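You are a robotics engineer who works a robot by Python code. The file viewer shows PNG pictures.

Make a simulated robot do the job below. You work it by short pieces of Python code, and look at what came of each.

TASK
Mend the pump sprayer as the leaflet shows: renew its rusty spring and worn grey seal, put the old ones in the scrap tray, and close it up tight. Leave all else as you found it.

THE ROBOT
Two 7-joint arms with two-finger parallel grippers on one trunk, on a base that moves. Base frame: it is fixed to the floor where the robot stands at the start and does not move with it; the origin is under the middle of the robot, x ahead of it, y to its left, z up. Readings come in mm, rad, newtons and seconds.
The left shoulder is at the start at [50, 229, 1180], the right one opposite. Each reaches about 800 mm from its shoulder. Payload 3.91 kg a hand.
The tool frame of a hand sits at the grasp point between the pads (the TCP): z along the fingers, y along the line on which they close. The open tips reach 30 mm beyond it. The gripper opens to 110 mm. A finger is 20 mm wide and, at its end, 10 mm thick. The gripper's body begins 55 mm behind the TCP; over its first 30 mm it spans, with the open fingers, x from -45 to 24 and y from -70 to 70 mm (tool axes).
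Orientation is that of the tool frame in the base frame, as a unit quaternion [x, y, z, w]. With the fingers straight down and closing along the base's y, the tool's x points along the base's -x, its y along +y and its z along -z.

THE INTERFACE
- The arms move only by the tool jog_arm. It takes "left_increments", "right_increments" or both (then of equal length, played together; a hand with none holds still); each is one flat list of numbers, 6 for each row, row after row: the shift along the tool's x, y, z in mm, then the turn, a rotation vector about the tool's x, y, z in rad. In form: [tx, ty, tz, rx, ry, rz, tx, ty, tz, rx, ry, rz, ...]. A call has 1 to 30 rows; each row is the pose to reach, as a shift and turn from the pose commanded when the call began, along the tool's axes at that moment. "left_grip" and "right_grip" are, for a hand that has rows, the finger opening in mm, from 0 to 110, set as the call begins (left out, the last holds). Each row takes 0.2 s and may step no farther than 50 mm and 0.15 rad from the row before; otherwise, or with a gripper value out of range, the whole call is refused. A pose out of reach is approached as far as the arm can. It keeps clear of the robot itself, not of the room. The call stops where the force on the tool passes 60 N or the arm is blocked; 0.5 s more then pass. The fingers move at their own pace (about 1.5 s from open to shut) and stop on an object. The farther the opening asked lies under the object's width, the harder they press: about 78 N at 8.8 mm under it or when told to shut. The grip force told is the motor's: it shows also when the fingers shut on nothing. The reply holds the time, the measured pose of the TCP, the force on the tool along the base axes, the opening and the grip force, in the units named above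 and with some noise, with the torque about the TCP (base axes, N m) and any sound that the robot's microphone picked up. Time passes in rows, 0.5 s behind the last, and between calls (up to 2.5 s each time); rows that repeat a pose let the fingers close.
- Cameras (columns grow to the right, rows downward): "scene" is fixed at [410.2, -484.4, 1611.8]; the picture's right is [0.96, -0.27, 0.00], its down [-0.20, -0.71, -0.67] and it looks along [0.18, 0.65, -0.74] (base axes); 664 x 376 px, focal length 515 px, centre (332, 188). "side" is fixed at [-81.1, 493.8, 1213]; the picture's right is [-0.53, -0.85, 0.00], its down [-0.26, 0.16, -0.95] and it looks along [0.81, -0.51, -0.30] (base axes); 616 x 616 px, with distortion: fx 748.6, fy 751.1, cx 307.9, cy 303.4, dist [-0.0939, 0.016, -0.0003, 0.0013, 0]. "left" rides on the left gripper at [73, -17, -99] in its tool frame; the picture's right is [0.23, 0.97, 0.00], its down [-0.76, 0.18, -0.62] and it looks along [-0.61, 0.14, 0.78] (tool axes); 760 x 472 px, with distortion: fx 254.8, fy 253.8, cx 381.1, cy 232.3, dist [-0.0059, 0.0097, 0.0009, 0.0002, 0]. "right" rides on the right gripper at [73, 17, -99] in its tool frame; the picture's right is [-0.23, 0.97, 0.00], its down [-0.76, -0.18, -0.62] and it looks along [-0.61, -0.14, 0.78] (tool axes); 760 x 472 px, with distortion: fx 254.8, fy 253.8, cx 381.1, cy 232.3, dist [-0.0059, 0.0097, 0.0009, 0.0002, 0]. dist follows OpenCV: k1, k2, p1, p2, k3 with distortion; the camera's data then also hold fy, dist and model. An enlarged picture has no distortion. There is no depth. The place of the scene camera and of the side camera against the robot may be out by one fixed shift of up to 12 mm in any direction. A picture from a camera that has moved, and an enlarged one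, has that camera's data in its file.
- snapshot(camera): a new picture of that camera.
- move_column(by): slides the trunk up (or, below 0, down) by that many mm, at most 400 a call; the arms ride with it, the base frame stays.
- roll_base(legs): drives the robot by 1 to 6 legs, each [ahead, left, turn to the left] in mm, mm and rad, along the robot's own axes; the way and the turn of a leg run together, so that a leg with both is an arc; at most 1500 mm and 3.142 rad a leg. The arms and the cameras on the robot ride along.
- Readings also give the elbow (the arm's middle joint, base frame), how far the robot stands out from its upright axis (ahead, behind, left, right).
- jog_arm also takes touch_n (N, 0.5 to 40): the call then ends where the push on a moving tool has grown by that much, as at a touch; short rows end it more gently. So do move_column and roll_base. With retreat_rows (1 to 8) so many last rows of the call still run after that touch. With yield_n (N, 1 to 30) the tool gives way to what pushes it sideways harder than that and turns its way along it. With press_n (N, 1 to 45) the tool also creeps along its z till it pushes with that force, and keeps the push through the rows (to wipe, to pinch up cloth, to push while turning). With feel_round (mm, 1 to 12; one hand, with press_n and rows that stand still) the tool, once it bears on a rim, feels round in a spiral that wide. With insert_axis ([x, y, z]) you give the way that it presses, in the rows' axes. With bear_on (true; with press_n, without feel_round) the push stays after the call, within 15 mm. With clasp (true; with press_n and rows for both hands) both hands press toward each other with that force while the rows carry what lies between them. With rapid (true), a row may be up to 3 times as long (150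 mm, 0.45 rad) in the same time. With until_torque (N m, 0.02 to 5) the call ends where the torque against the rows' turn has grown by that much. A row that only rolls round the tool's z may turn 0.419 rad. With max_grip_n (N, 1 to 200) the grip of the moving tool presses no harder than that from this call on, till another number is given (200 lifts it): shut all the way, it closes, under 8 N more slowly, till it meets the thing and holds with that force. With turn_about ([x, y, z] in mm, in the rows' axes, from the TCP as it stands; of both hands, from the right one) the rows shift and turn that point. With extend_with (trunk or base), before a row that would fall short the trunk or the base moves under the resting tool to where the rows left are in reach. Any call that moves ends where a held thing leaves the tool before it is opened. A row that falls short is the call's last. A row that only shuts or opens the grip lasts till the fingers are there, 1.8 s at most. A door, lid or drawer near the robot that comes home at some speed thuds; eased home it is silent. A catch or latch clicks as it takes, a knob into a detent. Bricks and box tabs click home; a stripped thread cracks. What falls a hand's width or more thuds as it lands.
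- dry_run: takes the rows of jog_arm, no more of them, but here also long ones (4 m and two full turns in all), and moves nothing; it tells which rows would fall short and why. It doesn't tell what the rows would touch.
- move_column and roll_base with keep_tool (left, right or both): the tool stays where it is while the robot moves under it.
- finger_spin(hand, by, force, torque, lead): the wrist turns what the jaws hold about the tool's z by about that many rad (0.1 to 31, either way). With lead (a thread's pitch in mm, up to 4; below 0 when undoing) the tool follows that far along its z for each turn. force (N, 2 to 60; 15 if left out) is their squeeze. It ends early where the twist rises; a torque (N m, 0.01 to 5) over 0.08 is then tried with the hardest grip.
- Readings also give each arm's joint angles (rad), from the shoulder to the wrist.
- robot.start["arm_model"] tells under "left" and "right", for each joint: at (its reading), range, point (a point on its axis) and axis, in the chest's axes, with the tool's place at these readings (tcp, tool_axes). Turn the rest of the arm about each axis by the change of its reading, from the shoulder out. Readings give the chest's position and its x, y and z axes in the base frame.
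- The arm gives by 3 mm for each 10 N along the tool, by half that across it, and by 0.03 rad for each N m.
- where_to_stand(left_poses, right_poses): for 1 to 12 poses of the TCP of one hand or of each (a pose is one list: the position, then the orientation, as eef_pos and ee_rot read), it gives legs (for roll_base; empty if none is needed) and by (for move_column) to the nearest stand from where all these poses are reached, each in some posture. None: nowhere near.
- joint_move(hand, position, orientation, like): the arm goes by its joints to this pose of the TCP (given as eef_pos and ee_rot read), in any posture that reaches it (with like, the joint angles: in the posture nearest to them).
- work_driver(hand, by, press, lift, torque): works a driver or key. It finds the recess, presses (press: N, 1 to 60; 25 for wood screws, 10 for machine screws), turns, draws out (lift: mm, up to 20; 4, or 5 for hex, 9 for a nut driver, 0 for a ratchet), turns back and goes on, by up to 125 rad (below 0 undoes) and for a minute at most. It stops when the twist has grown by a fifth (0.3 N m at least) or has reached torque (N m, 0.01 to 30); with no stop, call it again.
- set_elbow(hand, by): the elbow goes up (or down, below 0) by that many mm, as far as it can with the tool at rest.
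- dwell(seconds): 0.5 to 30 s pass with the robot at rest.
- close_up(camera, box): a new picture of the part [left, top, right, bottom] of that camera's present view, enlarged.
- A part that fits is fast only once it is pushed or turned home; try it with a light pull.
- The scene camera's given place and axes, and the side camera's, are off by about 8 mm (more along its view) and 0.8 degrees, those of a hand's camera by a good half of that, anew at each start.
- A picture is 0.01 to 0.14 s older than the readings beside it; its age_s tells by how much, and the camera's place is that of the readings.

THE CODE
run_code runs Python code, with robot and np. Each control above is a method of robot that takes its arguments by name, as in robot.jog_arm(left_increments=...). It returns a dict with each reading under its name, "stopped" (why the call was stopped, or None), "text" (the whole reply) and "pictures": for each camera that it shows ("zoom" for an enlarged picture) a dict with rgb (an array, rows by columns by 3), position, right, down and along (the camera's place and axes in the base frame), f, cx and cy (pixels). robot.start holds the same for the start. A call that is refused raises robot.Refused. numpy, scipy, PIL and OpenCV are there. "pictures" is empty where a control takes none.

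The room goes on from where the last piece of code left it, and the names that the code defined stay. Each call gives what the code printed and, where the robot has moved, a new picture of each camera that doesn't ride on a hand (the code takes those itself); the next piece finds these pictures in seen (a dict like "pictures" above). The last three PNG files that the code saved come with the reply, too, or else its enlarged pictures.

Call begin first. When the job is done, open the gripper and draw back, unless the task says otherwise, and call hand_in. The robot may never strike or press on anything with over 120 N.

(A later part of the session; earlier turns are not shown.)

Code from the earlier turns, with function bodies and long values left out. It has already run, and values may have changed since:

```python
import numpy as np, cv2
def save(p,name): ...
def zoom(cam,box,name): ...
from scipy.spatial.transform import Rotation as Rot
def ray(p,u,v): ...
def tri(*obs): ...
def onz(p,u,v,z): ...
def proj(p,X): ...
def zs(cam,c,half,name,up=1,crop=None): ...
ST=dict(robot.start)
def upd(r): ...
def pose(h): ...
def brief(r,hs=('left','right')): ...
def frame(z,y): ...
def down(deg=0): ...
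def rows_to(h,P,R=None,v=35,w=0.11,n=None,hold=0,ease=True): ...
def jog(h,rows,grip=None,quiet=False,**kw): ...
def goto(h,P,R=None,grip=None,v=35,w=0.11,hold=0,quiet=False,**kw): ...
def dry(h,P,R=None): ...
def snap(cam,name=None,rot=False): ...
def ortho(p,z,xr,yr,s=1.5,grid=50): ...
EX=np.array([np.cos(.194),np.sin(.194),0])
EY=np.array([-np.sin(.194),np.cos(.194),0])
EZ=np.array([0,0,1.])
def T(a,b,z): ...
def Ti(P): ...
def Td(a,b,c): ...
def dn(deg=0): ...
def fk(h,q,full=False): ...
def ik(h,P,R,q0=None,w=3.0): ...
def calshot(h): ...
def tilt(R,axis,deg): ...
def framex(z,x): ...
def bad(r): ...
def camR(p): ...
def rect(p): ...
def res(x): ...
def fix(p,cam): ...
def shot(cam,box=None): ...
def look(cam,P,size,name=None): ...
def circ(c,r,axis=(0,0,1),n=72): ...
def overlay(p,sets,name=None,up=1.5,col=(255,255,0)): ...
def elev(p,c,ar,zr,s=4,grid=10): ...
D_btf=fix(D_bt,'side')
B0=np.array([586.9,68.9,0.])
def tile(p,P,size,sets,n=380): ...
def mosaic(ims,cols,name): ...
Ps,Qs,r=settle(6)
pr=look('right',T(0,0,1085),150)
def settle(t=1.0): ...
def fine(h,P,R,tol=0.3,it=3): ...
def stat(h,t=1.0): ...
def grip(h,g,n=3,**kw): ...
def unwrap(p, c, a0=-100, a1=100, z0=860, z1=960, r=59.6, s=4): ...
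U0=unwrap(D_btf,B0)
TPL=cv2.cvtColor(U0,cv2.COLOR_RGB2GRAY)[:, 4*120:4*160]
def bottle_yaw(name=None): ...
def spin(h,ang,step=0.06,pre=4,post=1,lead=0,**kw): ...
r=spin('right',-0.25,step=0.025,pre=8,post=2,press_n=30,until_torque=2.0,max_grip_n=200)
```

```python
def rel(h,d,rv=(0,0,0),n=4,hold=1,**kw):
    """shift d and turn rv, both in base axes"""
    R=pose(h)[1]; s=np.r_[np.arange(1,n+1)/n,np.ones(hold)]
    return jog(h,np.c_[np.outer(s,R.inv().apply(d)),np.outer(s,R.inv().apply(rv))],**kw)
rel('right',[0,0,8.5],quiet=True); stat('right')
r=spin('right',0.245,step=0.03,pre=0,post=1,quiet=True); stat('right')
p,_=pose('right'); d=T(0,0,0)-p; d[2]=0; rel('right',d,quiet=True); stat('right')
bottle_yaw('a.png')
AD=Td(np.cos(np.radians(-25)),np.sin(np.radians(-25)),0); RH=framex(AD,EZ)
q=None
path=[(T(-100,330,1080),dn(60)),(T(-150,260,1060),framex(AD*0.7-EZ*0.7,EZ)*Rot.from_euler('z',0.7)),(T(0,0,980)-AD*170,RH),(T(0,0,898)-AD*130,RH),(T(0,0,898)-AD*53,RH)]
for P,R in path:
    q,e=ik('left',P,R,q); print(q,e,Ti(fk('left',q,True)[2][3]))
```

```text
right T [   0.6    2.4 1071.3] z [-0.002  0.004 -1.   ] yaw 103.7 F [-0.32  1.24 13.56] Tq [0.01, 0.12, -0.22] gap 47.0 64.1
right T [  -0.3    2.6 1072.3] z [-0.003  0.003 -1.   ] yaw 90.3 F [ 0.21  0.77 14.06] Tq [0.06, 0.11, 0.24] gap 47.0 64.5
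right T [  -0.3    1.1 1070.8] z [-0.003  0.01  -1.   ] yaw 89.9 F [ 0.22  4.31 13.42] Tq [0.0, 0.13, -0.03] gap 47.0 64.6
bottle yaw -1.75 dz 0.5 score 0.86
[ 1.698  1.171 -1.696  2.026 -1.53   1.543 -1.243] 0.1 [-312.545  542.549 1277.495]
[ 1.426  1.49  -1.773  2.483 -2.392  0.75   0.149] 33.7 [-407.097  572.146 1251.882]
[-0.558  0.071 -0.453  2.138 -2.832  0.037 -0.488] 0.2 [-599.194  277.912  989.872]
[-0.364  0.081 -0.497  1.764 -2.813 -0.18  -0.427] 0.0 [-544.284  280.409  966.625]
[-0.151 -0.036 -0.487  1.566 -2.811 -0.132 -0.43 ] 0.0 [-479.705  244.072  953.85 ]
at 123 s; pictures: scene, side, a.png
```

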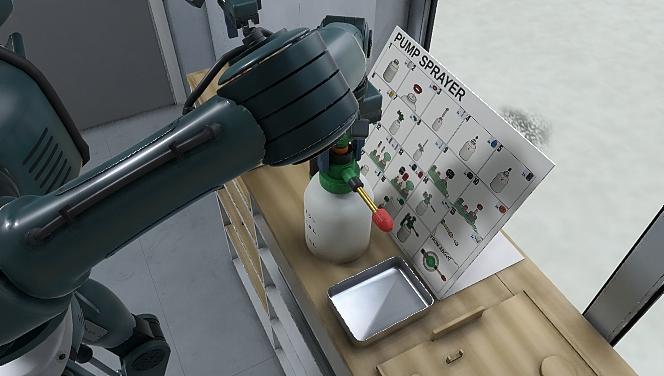

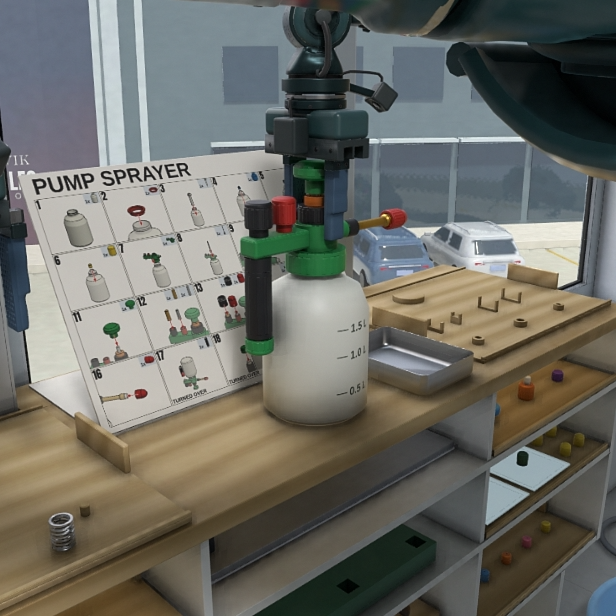

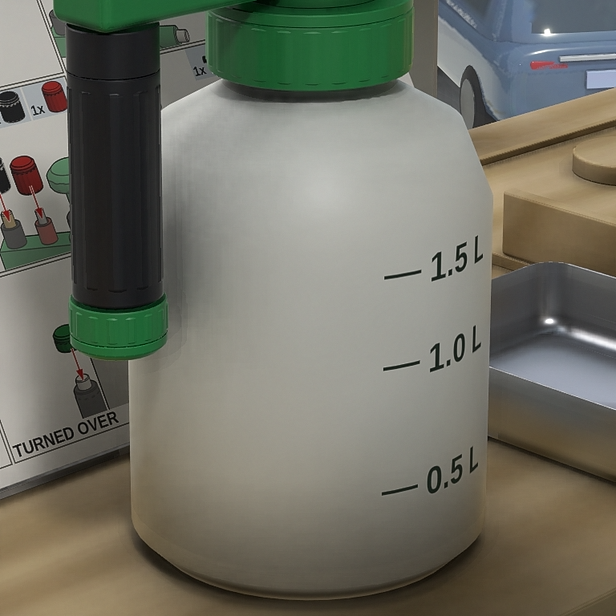

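```python
rel('right',[0,0,5.5],quiet=True); stat('right')
def dryp(h,path):
    p0,R0=pose(h); rows=[]
    for P,R in path: rows.append(np.r_[R0.inv().apply(np.array(P)-p0),(R0.inv()*R).as_rotvec()])
    r=robot.dry_run(**{h+'_increments':[float(x) for x in np.ravel(rows)]}); print('dry',h,r['text']); return r
def side_grip(az,pitch=0,roll=0):
    """fingers toward azimuth az (deg from EX, anticlockwise), pitched down by pitch; roll 0 = camera up/far side"""
    a=Td(np.cos(np.radians(az)),np.sin(np.radians(az)),0); c,s=np.cos(np.radians(pitch)),np.sin(np.radians(pitch))
    return framex(a*c-EZ*s,a*s+EZ*c)*Rot.from_euler('z',roll,degrees=True)
path=[(T(-30,350,1030),dn(80)),(T(-40,300,1020),dn(155)),(T(-70,230,990),side_grip(-25,45)),(T(-120,130,940),side_grip(-25,15)),(T(0,0,898)-AD*130,RH),(T(0,0,898)-AD*53,RH)]
q=None
for P,R in path:
    q,e=ik('left',P,R,q); print(q,e,Ti(fk('left',q,True)[2][3]))
dryp('left',path)
```

```text
right T [  -1.4    0.7 1072.1] z [-0.005  0.006 -1.   ] yaw 90.1 F [-1.15  2.46  4.4 ] Tq [0.1, 0.01, 0.0] gap 47.0 63.9
[ 1.587  1.032 -1.727  1.708 -1.581  1.43  -1.069] 0.1 [-274.118  520.349 1262.302]
[ 1.558  0.953 -1.721  1.78  -1.611  1.416  0.395] 0.1 [-254.388  505.518 1256.981]
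[ 1.104  1.181 -1.598  2.27  -2.69   0.818  1.049] 0.1 [-328.444  543.465 1200.657]
[-0.468  0.137 -0.286  2.157 -2.832  0.382 -0.329] 0.2 [-571.827  301.26   979.009]
[-0.366  0.079 -0.495  1.765 -2.832 -0.18  -0.41 ] 0.1 [-544.636  279.642  966.927]
[-0.154 -0.038 -0.485  1.568 -2.831 -0.132 -0.413] 0.0 [-479.983  243.497  953.99 ]
dry left left hand would fall short: row 5, 6 (row 5: the arm would meet the robot's body; short by 74.0 mm and 0.297 rad; another posture of the arm reaches the last pose; with extend_with the robot looks for a place from which the rows are in reach)
at 125 s; pictures: scene, side
```

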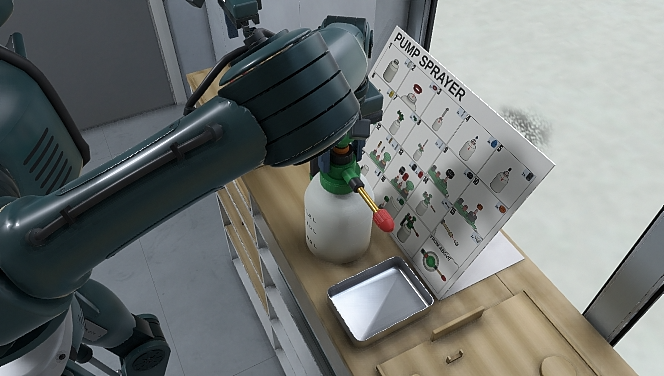

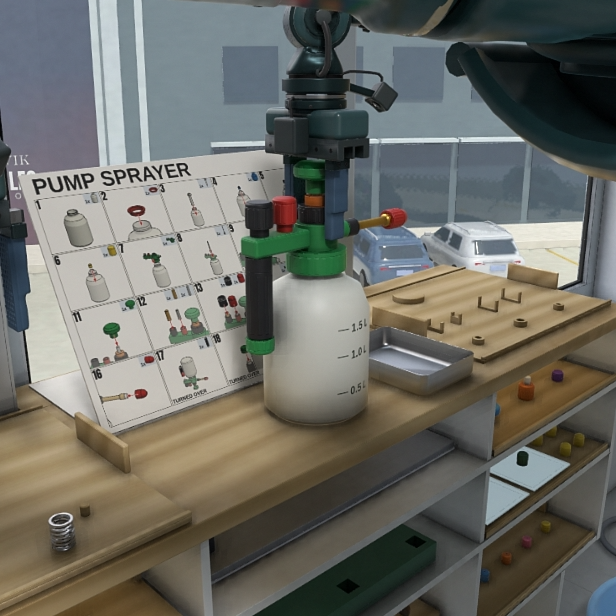

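```python
for az in (-40,-50,-60):
    AD=Td(np.cos(np.radians(az)),np.sin(np.radians(az)),0); RH=side_grip(az)
    path=[(T(-30,350,1030),dn(70)),(T(-40,300,1020),dn(180+az)),(T(-60,230,990),side_grip(az,45)),(T(0,0,935)-AD*150,side_grip(az,15)),(T(0,0,900)-AD*115,RH),(T(0,0,900)-AD*53,RH)]
    q=None
    for P,R in path:
        q,e=ik('left',P,R,q); print(q,e,Ti(fk('left',q,True)[2][3]))
    dryp('left',path)
```

```text
[ 1.588  1.032 -1.727  1.708 -1.581  1.43  -1.243] 0.1 [-274.11   520.344 1262.352]
[ 1.559  0.953 -1.722  1.78  -1.611  1.415  0.134] 0.1 [-254.364  505.503 1257.166]
[ 1.15   1.214 -1.602  2.16  -2.329  0.578  0.548] 0.1 [-334.48   547.923 1210.054]
[-0.207  0.494 -0.556  2.08  -2.832  0.317 -0.019] 0.2 [-490.383  402.041  986.874]
[-0.085  0.425 -0.691  1.723 -2.832 -0.186 -0.037] 0.0 [-458.955  380.742  974.556]
[ 0.072  0.297 -0.735  1.563 -2.832 -0.15  -0.038] 0.0 [-413.598  342.218  963.973]
dry left every row is in reach
[ 1.588  1.032 -1.727  1.708 -1.581  1.43  -1.243] 0.1 [-274.11   520.344 1262.352]
[ 1.56   0.952 -1.724  1.78  -1.61   1.415 -0.041] 0.1 [-254.332  505.482 1257.405]
[ 1.243  1.221 -1.684  2.09  -1.969  0.484  0.109] 0.1 [-332.496  548.777 1220.057]
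[ 0.104  0.794 -0.821  1.993 -2.547  0.139  0.005] 0.2 [-412.754  475.113 1037.267]
[ 0.204  0.644 -0.993  1.648 -2.653 -0.325  0.053] 0.1 [-386.994  437.14  1012.119]
[ 0.323  0.485 -1.031  1.502 -2.661 -0.276  0.064] 0.0 [-350.536  393.595  998.132]
dry left every row is in reach
[ 1.588  1.032 -1.727  1.708 -1.581  1.43  -1.243] 0.1 [-274.11   520.344 1262.352]
[ 1.562  0.952 -1.726  1.78  -1.61   1.414 -0.215] 0.1 [-254.3    505.461 1257.637]
[ 1.267  1.209 -1.689  2.011 -1.56   0.5   -0.394] 0.1 [-328.398  547.318 1221.911]
[ 1.013  0.952 -1.849  1.856 -1.902 -0.312 -0.234] 0.1 [-287.066  505.659 1154.331]
[ 0.901  0.722 -1.888  1.524 -2.066 -0.718 -0.09 ] 0.1 [-261.681  454.847 1105.334]
[ 0.908  0.558 -1.842  1.401 -2.016 -0.654 -0.094] 0.0 [-238.084  412.113 1090.193]
dry left every row is in reach
at 125 s; pictures: scene, side
```

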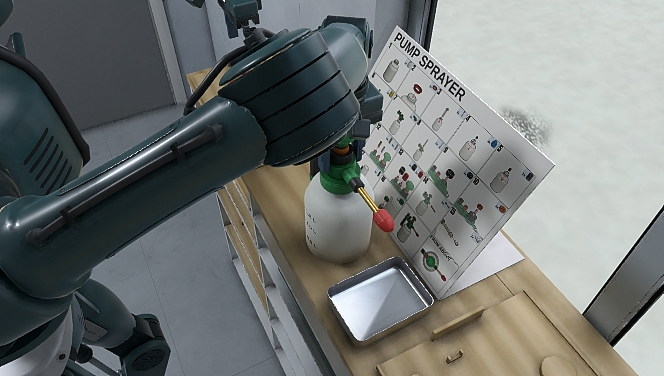

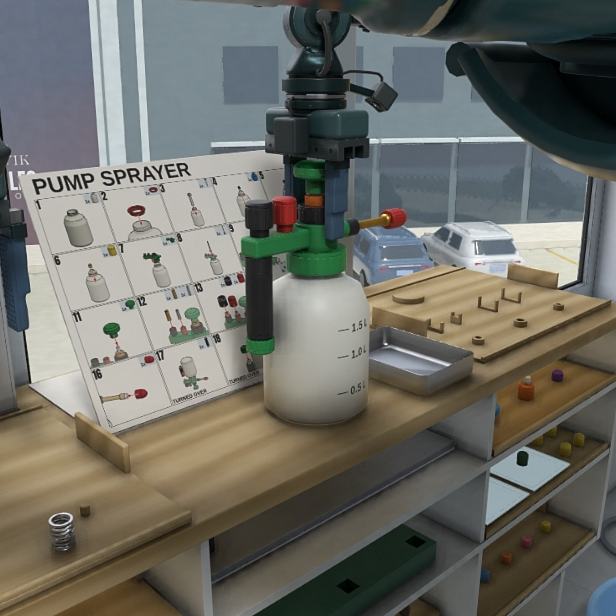

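```python
az=-50; AD=Td(np.cos(np.radians(az)),np.sin(np.radians(az)),0); RH=side_grip(az)
PATH_H=[(T(-30,350,1030),dn(70)),(T(-40,300,1020),dn(180+az)),(T(-60,230,990),side_grip(az,45)),(T(0,0,935)-AD*160,side_grip(az,15)),(T(0,0,900)-AD*130,RH)]
for P,R in PATH_H:
    r=goto('left',P,R,v=25,w=0.09)
    if bad(r) or 'leant' in r['text']: break
stat('left'); stat('right'); print(ST['left_joint angles'])
pl=shot('left')
overlay(pl,[circ(T(0,0,900),59.6),circ(T(0,0,840),59.6)],'a.png')
look('side',T(-40,60,920),260,'b.png');
```

```text
left [ 490.   407.5 1031.1] z [ 0.     0.003 -1.   ] y [-0.988  0.155  0.   ] F [0.4, -0.2, 0.7] T [0.03, 0.0, -0.01] gap 110.3 0.1
  t 128.4 stopped: None | extra: ["left joints allow a turn about the tool's z of: [1.745, -4.189]"]
left [ 489.4  354.3 1018.5] z [-0.003 -0.001 -1.   ] y [-0.629 -0.777  0.003] F [-0.4, 1.0, -0.2] T [-0.04, 0.0, -0.01] gap 110.3 0.1
  t 131.2 stopped: None | extra: ["left joints allow a turn about the tool's z of: [2.967, -2.967]"]
left [484.4 283.7 990.7] z [ 0.554 -0.441 -0.706] y [-0.625 -0.781 -0.002] F [0.4, 0.8, 0.5] T [-0.01, -0.07, 0.0] gap 110.3 0.0
  t 133.4 stopped: None | extra: ["left joints allow a turn about the tool's z of: [3.84, -2.967]"]
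left [461.9 170.4 936.1] z [ 0.749 -0.608 -0.263] y [-0.631 -0.776 -0.   ] F [-0.6, 1.1, 0.2] T [-0.01, -0.01, 0.01] gap 110.3 0.0
  t 135.0 stopped: None | extra: ["left joints allow a turn about the tool's z of: [3.316, -4.189]"]
left [486.7 149.7 899.1] z [ 0.778 -0.628  0.007] y [-0.628 -0.778  0.002] F [-0.5, -0.3, 0.3] T [-0.01, 0.0, -0.03] gap 110.3 0.1
  t 136.1 stopped: None | extra: ["left joints allow a turn about the tool's z of: [3.142, -3.491]"]
left T [-82.9  98.8 899.1] z [ 0.642 -0.766  0.003] yaw 130.0 F [ 0.06 -0.37 -0.03] Tq [0.0, 0.02, 0.01] gap 110.3 0.1
right T [  -1.3    0.3 1072. ] z [ 0.001  0.006 -1.   ] yaw 90.0 F [-1.11  1.81  4.92] Tq [0.08, -0.06, 0.02] gap 47.0 64.1
[0.145, 0.658, -0.937, 1.67, -2.758, -0.335, 0.138]
at 138 s; pictures: scene, side, a.png, b.png
```

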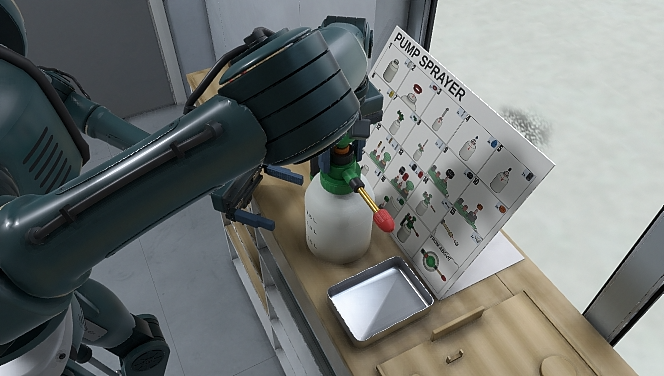

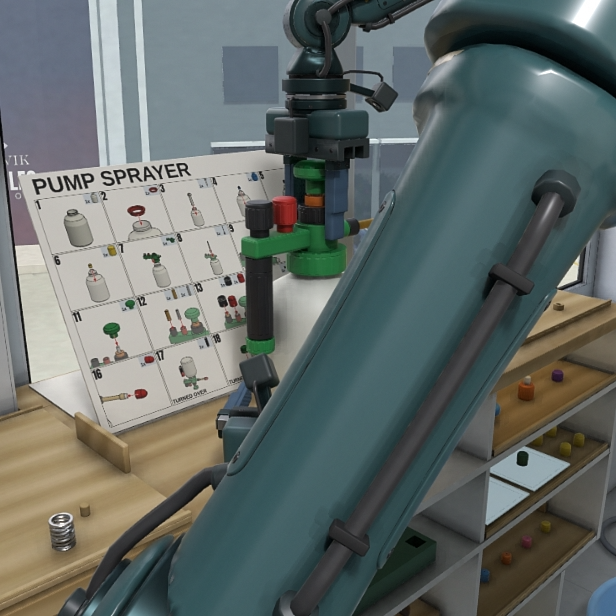

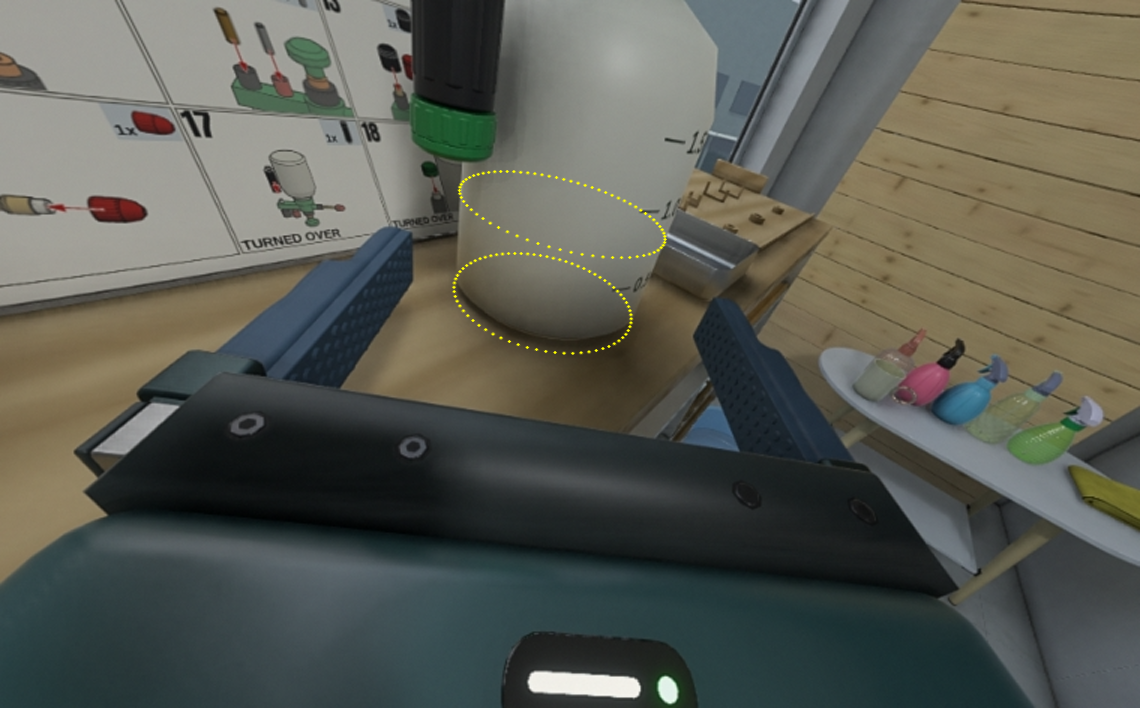

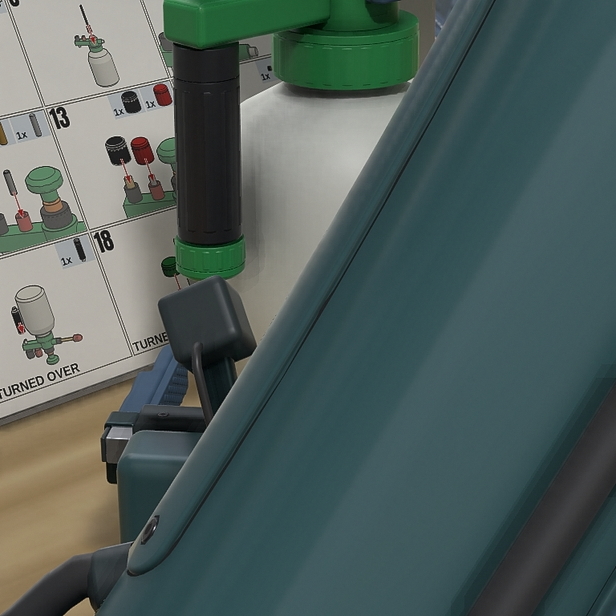

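```python
rel('right',[0,0,-4],quiet=True); stat('right')
BC=T(-0.5,1.2,900)
goto('left',BC-AD*66,RH,v=10,touch_n=4,quiet=True); fine('left',BC-AD*66,RH,tol=0.5,it=2)
r=rel('left',AD*18,n=12,hold=0,touch_n=2.5); stat('left'); stat('right')
print('dist',(BC-pose('left')[0])@AD)
pl=shot('left'); overlay(pl,[circ(BC,59.6)],'a.png');
```

```text
right T [  -1.4    0.4 1072. ] z [-0.004  0.005 -1.   ] yaw 90.0 F [-0.87  0.01 13.57] Tq [-0.03, 0.06, 0.0] gap 47.0 64.5
fine left err [ 0.71 -0.53 -0.9 ] ang 0.0063 its 2
left [544.9 103.4 899.6] z [ 0.774 -0.633 -0.006] y [-0.633 -0.774  0.001] F [0.0, -0.7, 0.6] T [0.0, 0.01, 0.03] gap 110.3 0.1
  t 151.0 stopped: stopped in row 11 (left hand): the force on the tool changed by as much as was asked; the commanded pose now lies on the row's line, as far along as the tool got | extra: ["left joints allow a turn about the tool's z of: [3.142, -3.491]", "stopped in row 11 (left hand): the force on the tool changed by as much as was asked; the commanded pose now lies on the row's line, as far along as the tool got"]
left T [-34.6  42.3 899.2] z [ 0.64  -0.768 -0.004] yaw 129.8 F [0.48 0.27 0.12] Tq [-0.02, -0.01, -0.02] gap 110.3 0.1
right T [  -0.8    0.1 1072. ] z [-0.004  0.005 -1.   ] yaw 90.0 F [-1.4   0.41  2.75] Tq [0.0, 0.03, -0.02] gap 47.0 64.2
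dist 53.313553125384686
at 153 s; pictures: scene, side, a.png
```

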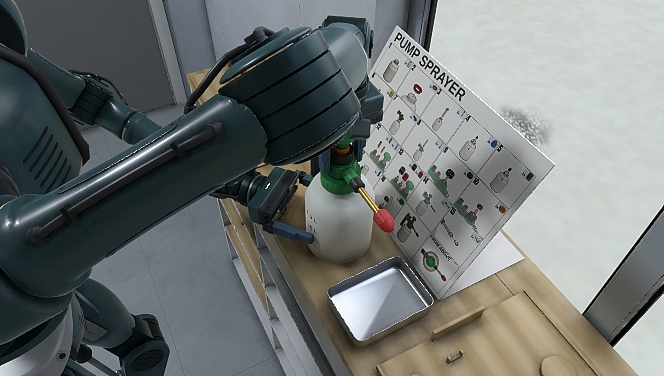

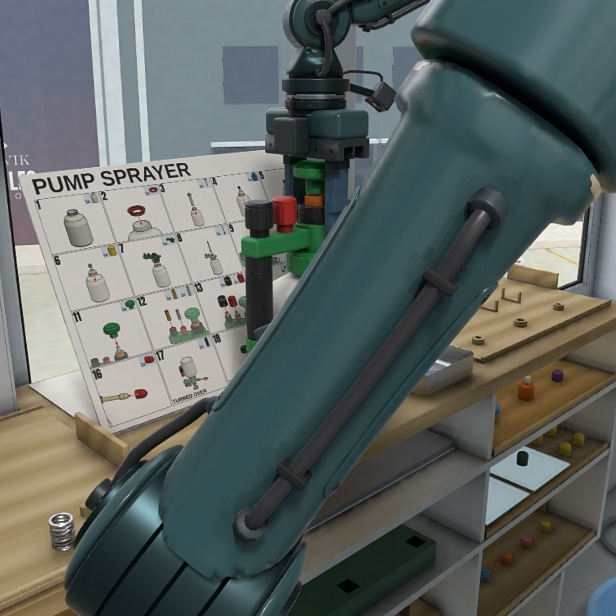

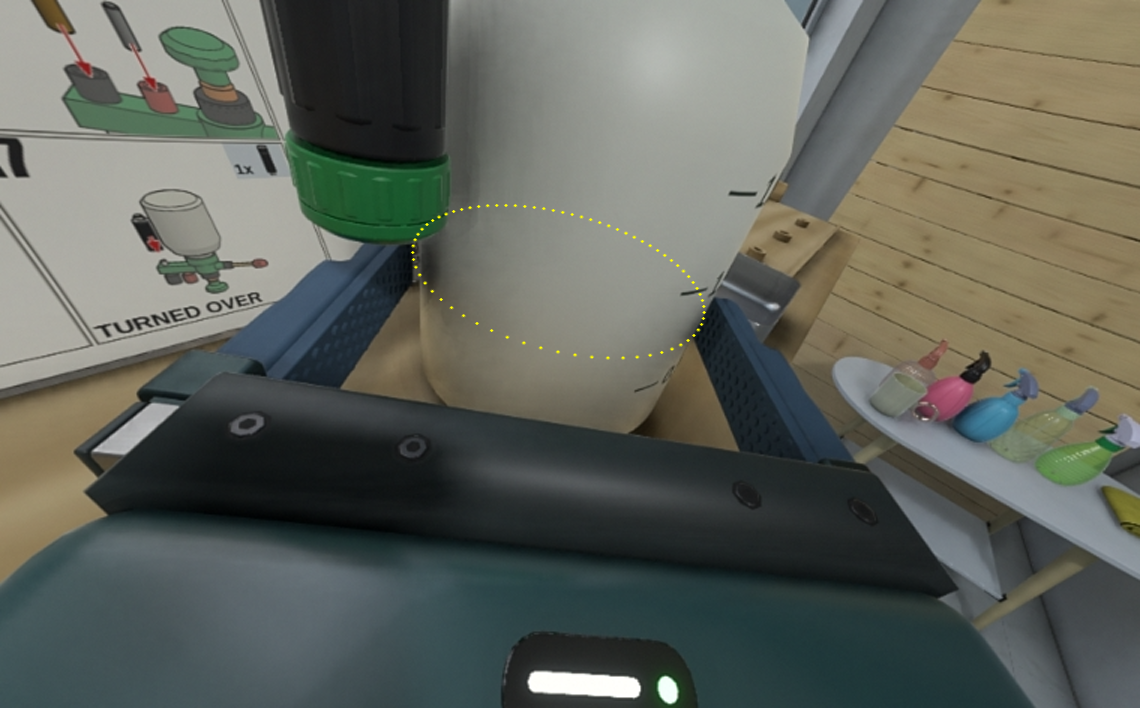

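```python
grip('left',95,n=6,max_grip_n=25,quiet=True); stat('left'); stat('right')
if ST['left_finger_gap']>105:
    grip('left',95,n=6,max_grip_n=50,quiet=True); stat('left'); stat('right')
pl=shot('left'); overlay(pl,[circ(BC,59.6)],'a.png'); PL_hold0=pl
```

```text
left T [-33.9  41.4 899.1] z [ 0.638 -0.77  -0.004] yaw 129.7 F [-2.    1.39  0.09] Tq [0.03, 0.01, -0.19] gap 105.6 22.3
right T [   1.7   -0.3 1070.6] z [-0.001  0.004 -1.   ] yaw 90.2 F [1.03 0.   2.58] Tq [-0.01, 0.02, 0.15] gap 47.0 63.7
left T [-35.3  42.  900.2] z [ 0.632 -0.775 -0.006] yaw 129.2 F [-1.94  3.5  -0.05] Tq [0.05, 0.02, -0.36] gap 102.9 40.0
right T [   1.6   -2.1 1069.8] z [ 0.002  0.001 -1.   ] yaw 90.7 F [ 2.27 -2.07  3.12] Tq [-0.07, -0.05, 0.39] gap 47.0 63.8
at 161 s; pictures: scene, side, a.png
```

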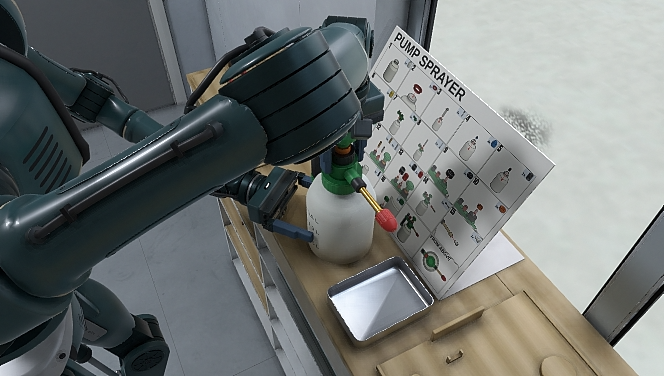

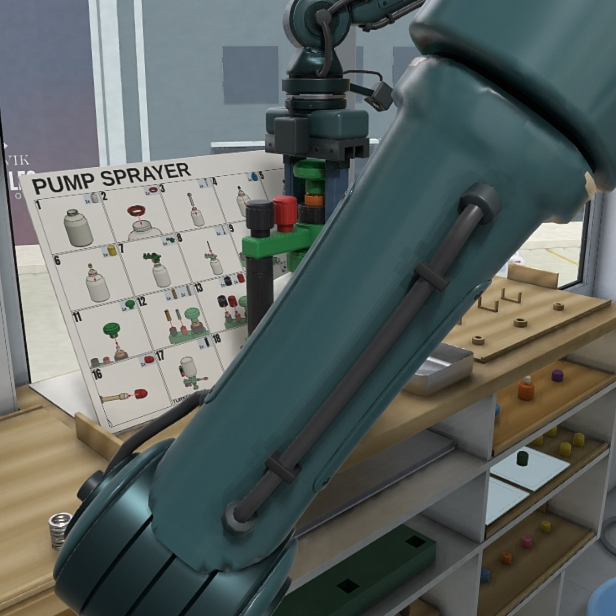

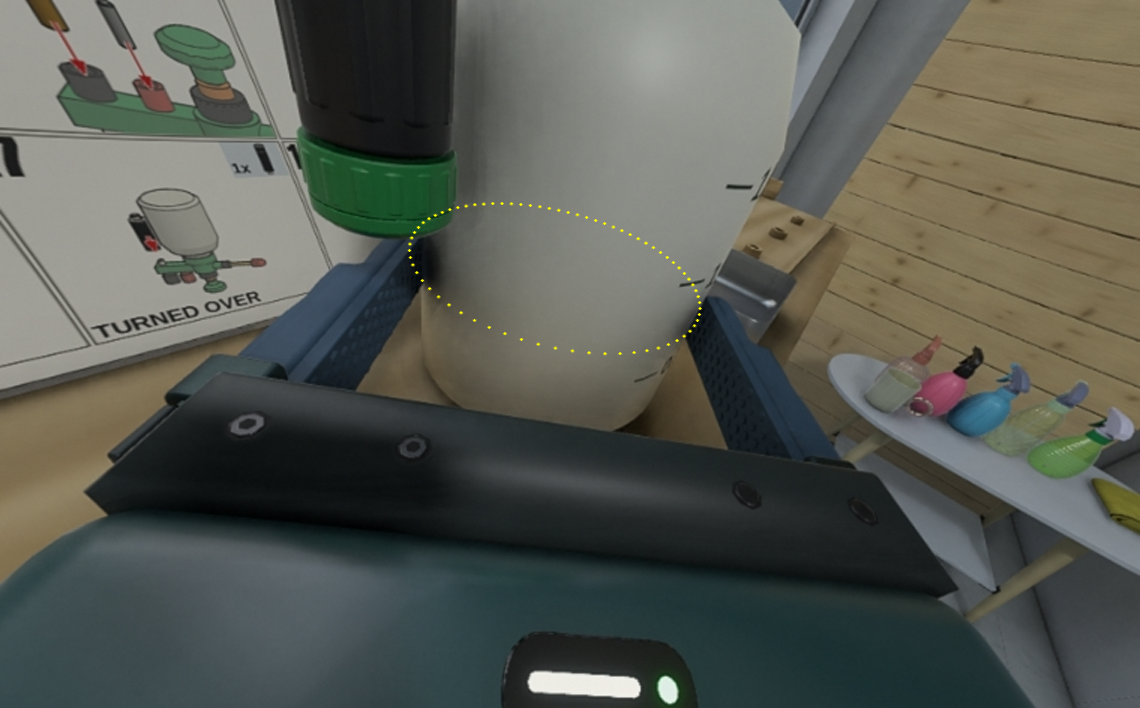

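```python
stat('left',2)
print(ST['left_finger_gap'])
if ST['left_finger_gap']>101:
    r=spin('right',-0.2,step=0.02,pre=6,post=1,press_n=20,until_torque=1.8)
    stat('left'); stat('right')
pl=shot('left'); overlay(pl,[circ(BC,59.6)],'a.png');
```

```text
left T [-35.2  42.2 900.2] z [ 0.631 -0.776 -0.006] yaw 129.1 F [-3.23  3.64 -0.23] Tq [0.02, -0.02, -0.41] gap 102.6 44.6
102.6
right [ 595.2   66.  1071.1] z [ 0.009 -0.001 -1.   ] y [-0.941 -0.337 -0.008] F [-0.2, 0.2, 2.0] T [0.08, 0.17, 0.02] gap 47.0 64.1
  t 166.3 stopped: stopped in row 16 (left hand): the held thing left the tool; the commanded pose is now the measured one | extra: ["right joints allow a turn about the tool's z of: [0.698, -5.411]", 'stopped in row 16 (left hand): the held thing left the tool; the commanded pose is now the measured one']
left T [-35.   47.3 897.7] z [ 0.643 -0.766  0.001] yaw 130.0 F [ 0.33  0.01 -0.16] Tq [-0.02, -0.01, 0.0] gap 94.6 0.1
right T [   6.7   -4.9 1071.8] z [ 0.01  -0.004 -1.   ] yaw 98.7 F [-0.13 -0.98  1.73] Tq [0.02, 0.14, -0.01] gap 47.0 64.8
at 169 s; pictures: scene, side, a.png
```

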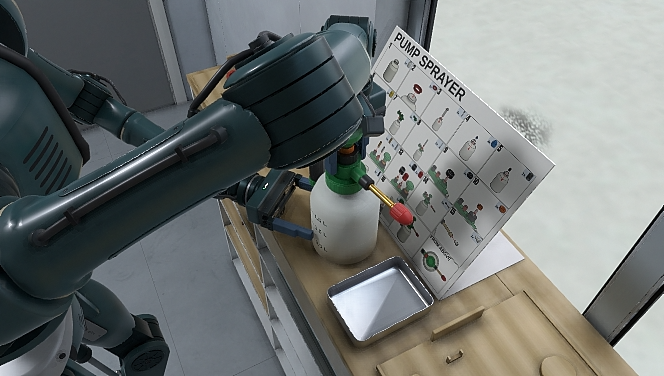

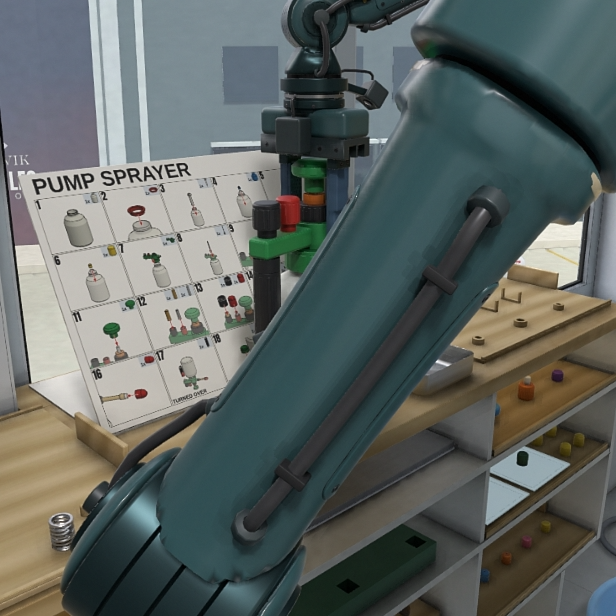

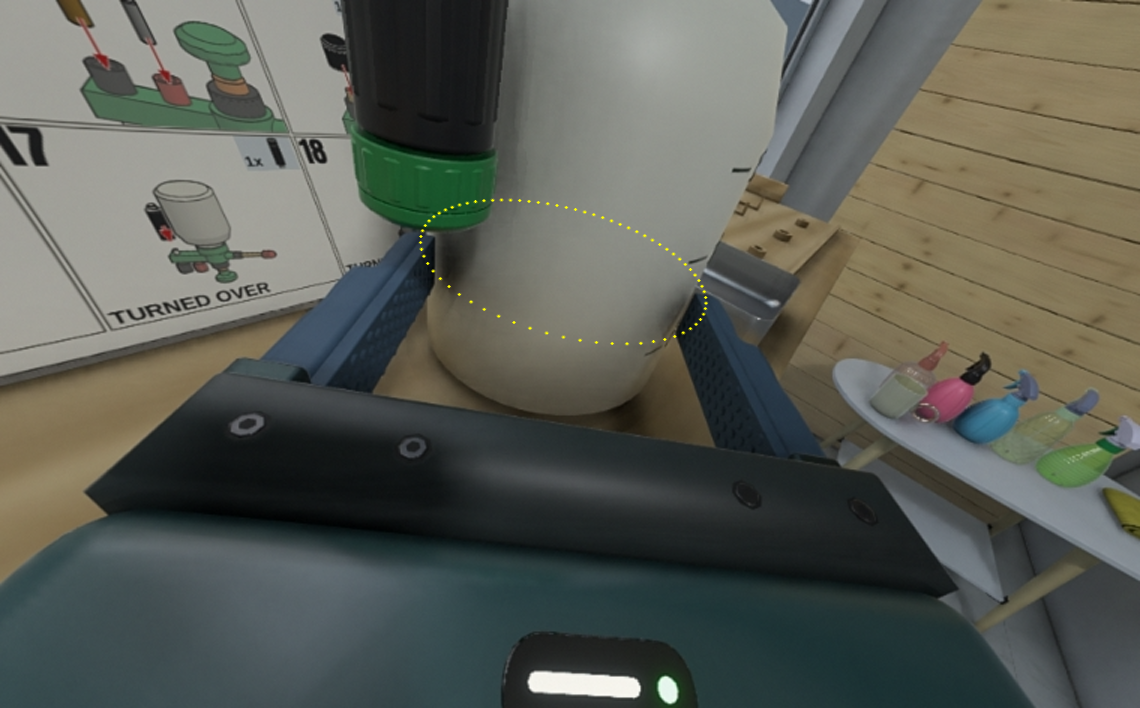

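```python
r=goto('left',T(0,0,905)-AD*150,RH,grip=110,v=15)
r=goto('left',T(0,0,991)-AD*215,RH,v=20)
stat('right')
prof=[(59.6,845),(59.6,962),(49.7,988),(30,1001)]
overlay(D_btf,[circ(T(0,0,z),r_) for r_,z in prof],'a.png')
dryp('left',[(T(0,0,991)-AD*100,RH),(T(0,0,991)-AD*15,RH)]); print(ST['left_joint angles'])
```

```text
left [468.1 161.2 906.4] z [ 0.778 -0.628  0.003] y [-0.628 -0.778  0.004] F [-0.8, 0.2, -0.4] T [0.03, 0.02, -0.03] gap 109.8 0.0
  t 170.5 stopped: None | extra: ["left joints allow a turn about the tool's z of: [3.142, -3.491]"]
left [421.  204.  989.2] z [ 0.778 -0.628 -0.006] y [-0.628 -0.778 -0.005] F [0.4, 0.1, 0.5] T [-0.03, -0.02, 0.0] gap 109.8 0.1
  t 172.1 stopped: None | extra: ["left joints allow a turn about the tool's z of: [3.316, -3.491]"]
right T [   6.7   -4.9 1071.8] z [ 0.01  -0.004 -1.   ] yaw 98.7 F [ 0.65 -0.9   2.4 ] Tq [0.05, 0.15, 0.01] gap 47.0 64.0
dry left every row is in reach
[0.056, 1.073, -0.911, 2.101, -2.231, -0.339, -0.239]
at 173 s; pictures: scene, side, a.png
```

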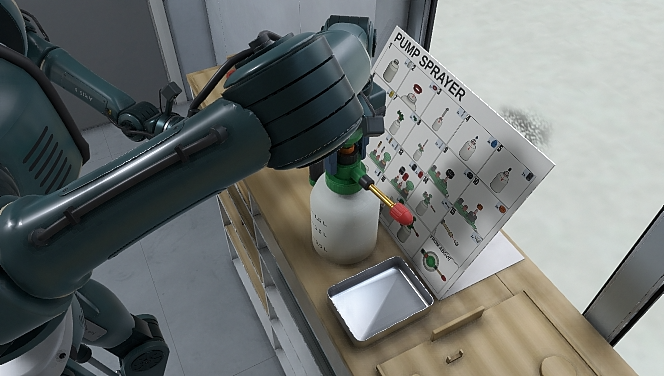

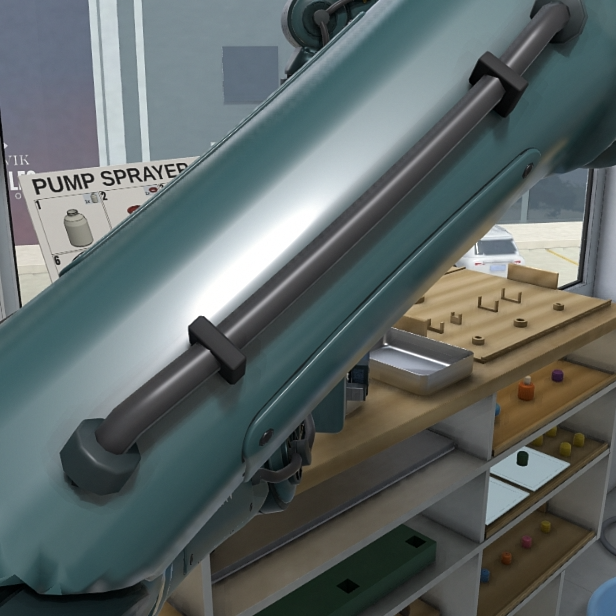

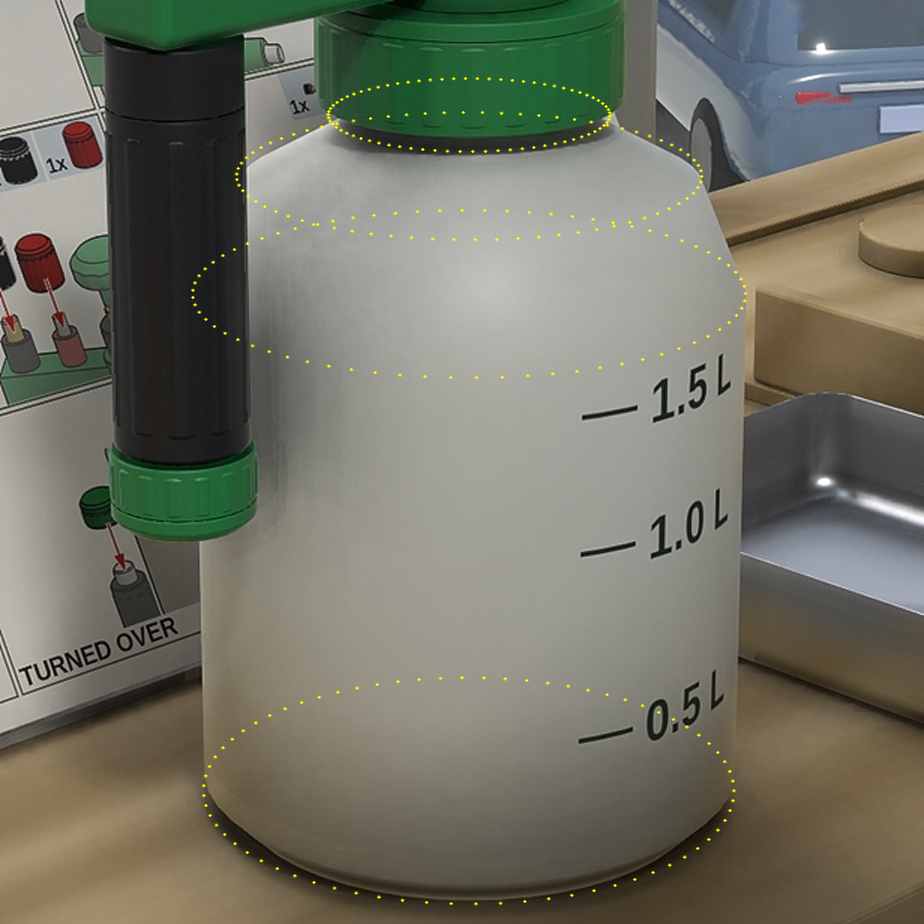

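```python
def yawR(h):
    M=pose(h)[1].as_matrix(); return np.degrees(np.arctan2(-M[:,1]@EX,M[:,1]@EY))
rel('right',[0,0,5],quiet=True); stat('right')
goto('right',T(0,0,1077),dn(-255),v=3,quiet=True); stat('right')
for a in (-180,-105,-30):
    r=goto('right',T(0,0,1077),dn(a),w=0.07,quiet=True)
    if bad(r): print(r['text']); break
fine('right',T(0,0,1076),dn(-30),tol=0.5,it=2); stat('right')
r=rel('right',[0,0,-10],n=10,hold=0,touch_n=5); stat('right')
pl=shot('left'); overlay(pl,[circ(T(0,0,z),r_) for r_,z in prof],'a.png');
```

```text
right T [   7.8   -3.7 1073.7] z [ 0.013 -0.01  -1.   ] yaw 98.7 F [ 0.    0.06 -5.26] Tq [-0.05, -0.01, 0.01] gap 47.0 63.9
right T [   0.1    0.4 1080.2] z [-0.004  0.001 -1.   ] yaw 104.6 F [ 0.24  0.17 -4.97] Tq [-0.01, 0.0, 0.02] gap 47.0 64.3
fine right err [ 0.16  0.28 -1.5 ] ang 0.0045 its 2
right T [  -0.1   -0.3 1077.5] z [ 0.004  0.005 -1.   ] yaw -30.0 F [-0.31 -0.1  -5.06] Tq [-0.01, 0.02, 0.03] gap 47.0 63.7
right [ 588.4   69.8 1070.9] z [ 0.005  0.003 -1.   ] y [0.324 0.946 0.005] F [-0.5, -0.8, -4.3] T [-0.03, 0.01, -0.01] gap 47.0 64.6
  t 199.1 stopped: stopped in row 10 (right hand): the force on the tool changed by as much as was asked; the commanded pose now lies on the row's line, as far along as the tool got | extra: ["right joints allow a turn about the tool's z of: [4.887, -1.396]", "stopped in row 10 (right hand): the force on the tool changed by as much as was asked; the commanded pose now lies on the row's line, as far along as the tool got"]
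right T [   1.8    0.8 1071. ] z [ 0.003  0.003 -1.   ] yaw -30.0 F [ 0.11 -0.15 -5.22] Tq [-0.01, 0.03, 0.03] gap 47.0 64.1
at 200 s; pictures: scene, side, a.png
```

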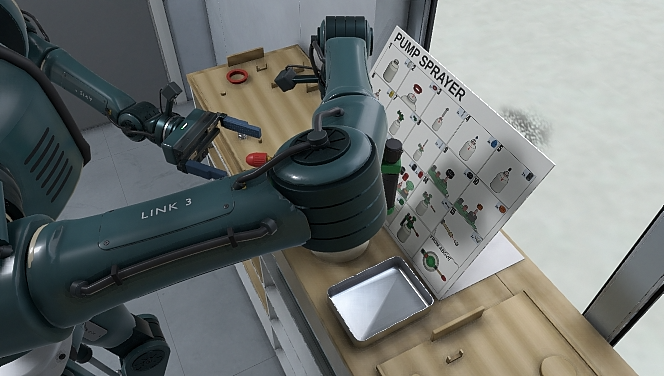

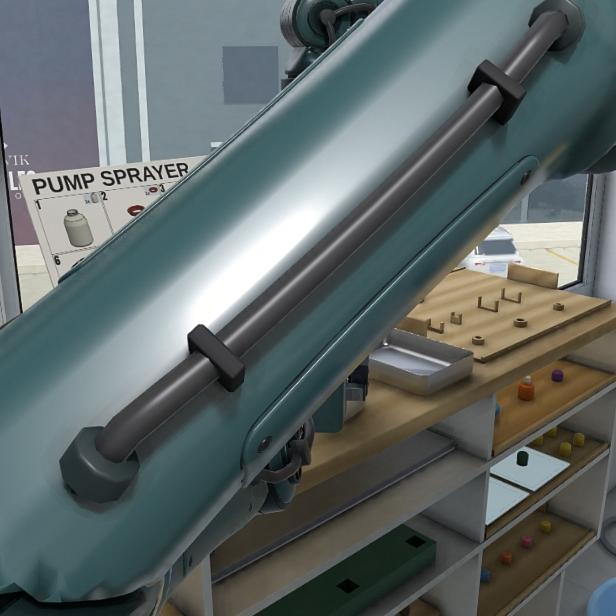

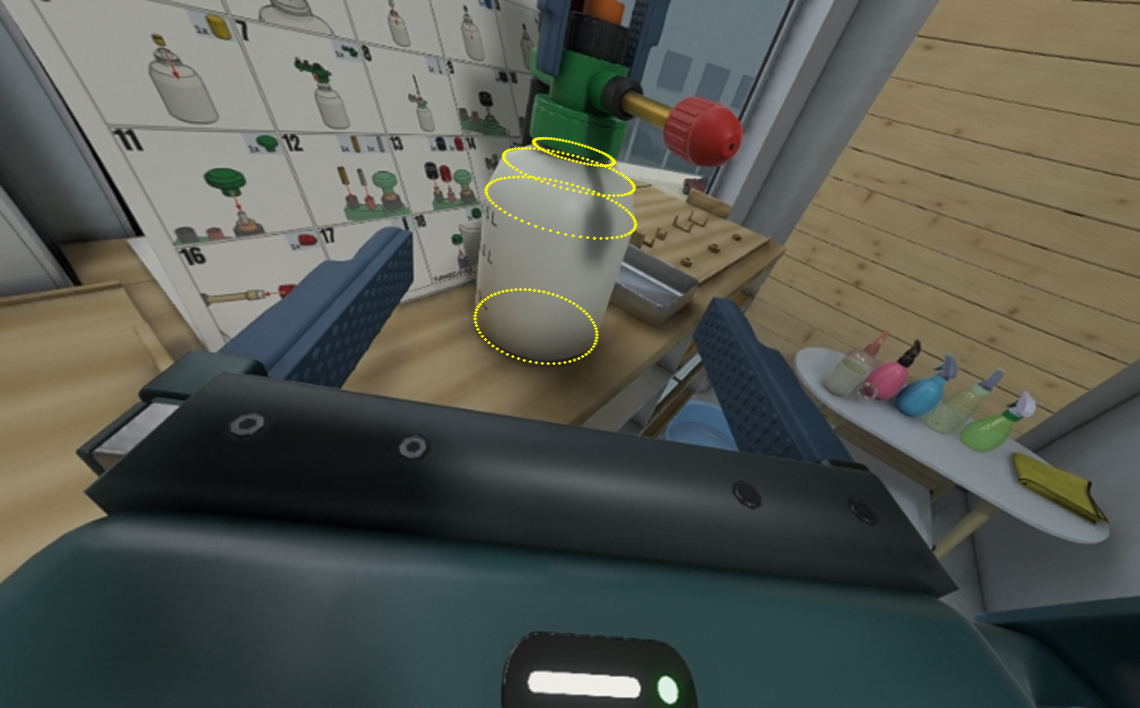

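```python
rel('right',[0,0,-4],quiet=True); stat('right')
BC=pose('right')[0].copy(); BC[2]=0; print(Ti(BC))
goto('left',BC+EZ*997-AD*110,RH,v=20,touch_n=4,quiet=True); stat('left')
look('scene',BC+EZ*1020-AD*90,250,'b.png')
r=goto('left',BC+EZ*997-AD*60,RH,v=8,touch_n=3,quiet=True); stat('left'); stat('right')
pl=shot('left'); overlay(pl,[circ(BC+EZ*z,r_) for r_,z in prof],'a.png');
look('scene',BC+EZ*1020-AD*90,250,'c.png');
```

```text
right T [   0.     1.6 1070.3] z [ 0.006 -0.    -1.   ] yaw -30.1 F [0.27 1.19 4.18] Tq [-0.13, -0.04, -0.02] gap 47.0 64.1
[0.014 1.628 0.   ]
left T [-70.6  85.9 996. ] z [ 0.645 -0.764 -0.002] yaw 130.1 F [0.3  0.19 0.08] Tq [0.01, 0.0, -0.03] gap 109.8 0.0
left T [-39.4  47.6 998. ] z [ 0.642 -0.766 -0.001] yaw 130.0 F [ 0.01 -0.14  0.38] Tq [-0.02, 0.0, 0.01] gap 109.8 0.0
right T [  -0.1    1.5 1070.2] z [ 0.006 -0.    -1.   ] yaw -30.1 F [-0.07  0.96  4.64] Tq [-0.17, 0.01, 0.0] gap 47.0 64.1
at 213 s; pictures: scene, side, b.png, a.png, c.png
```

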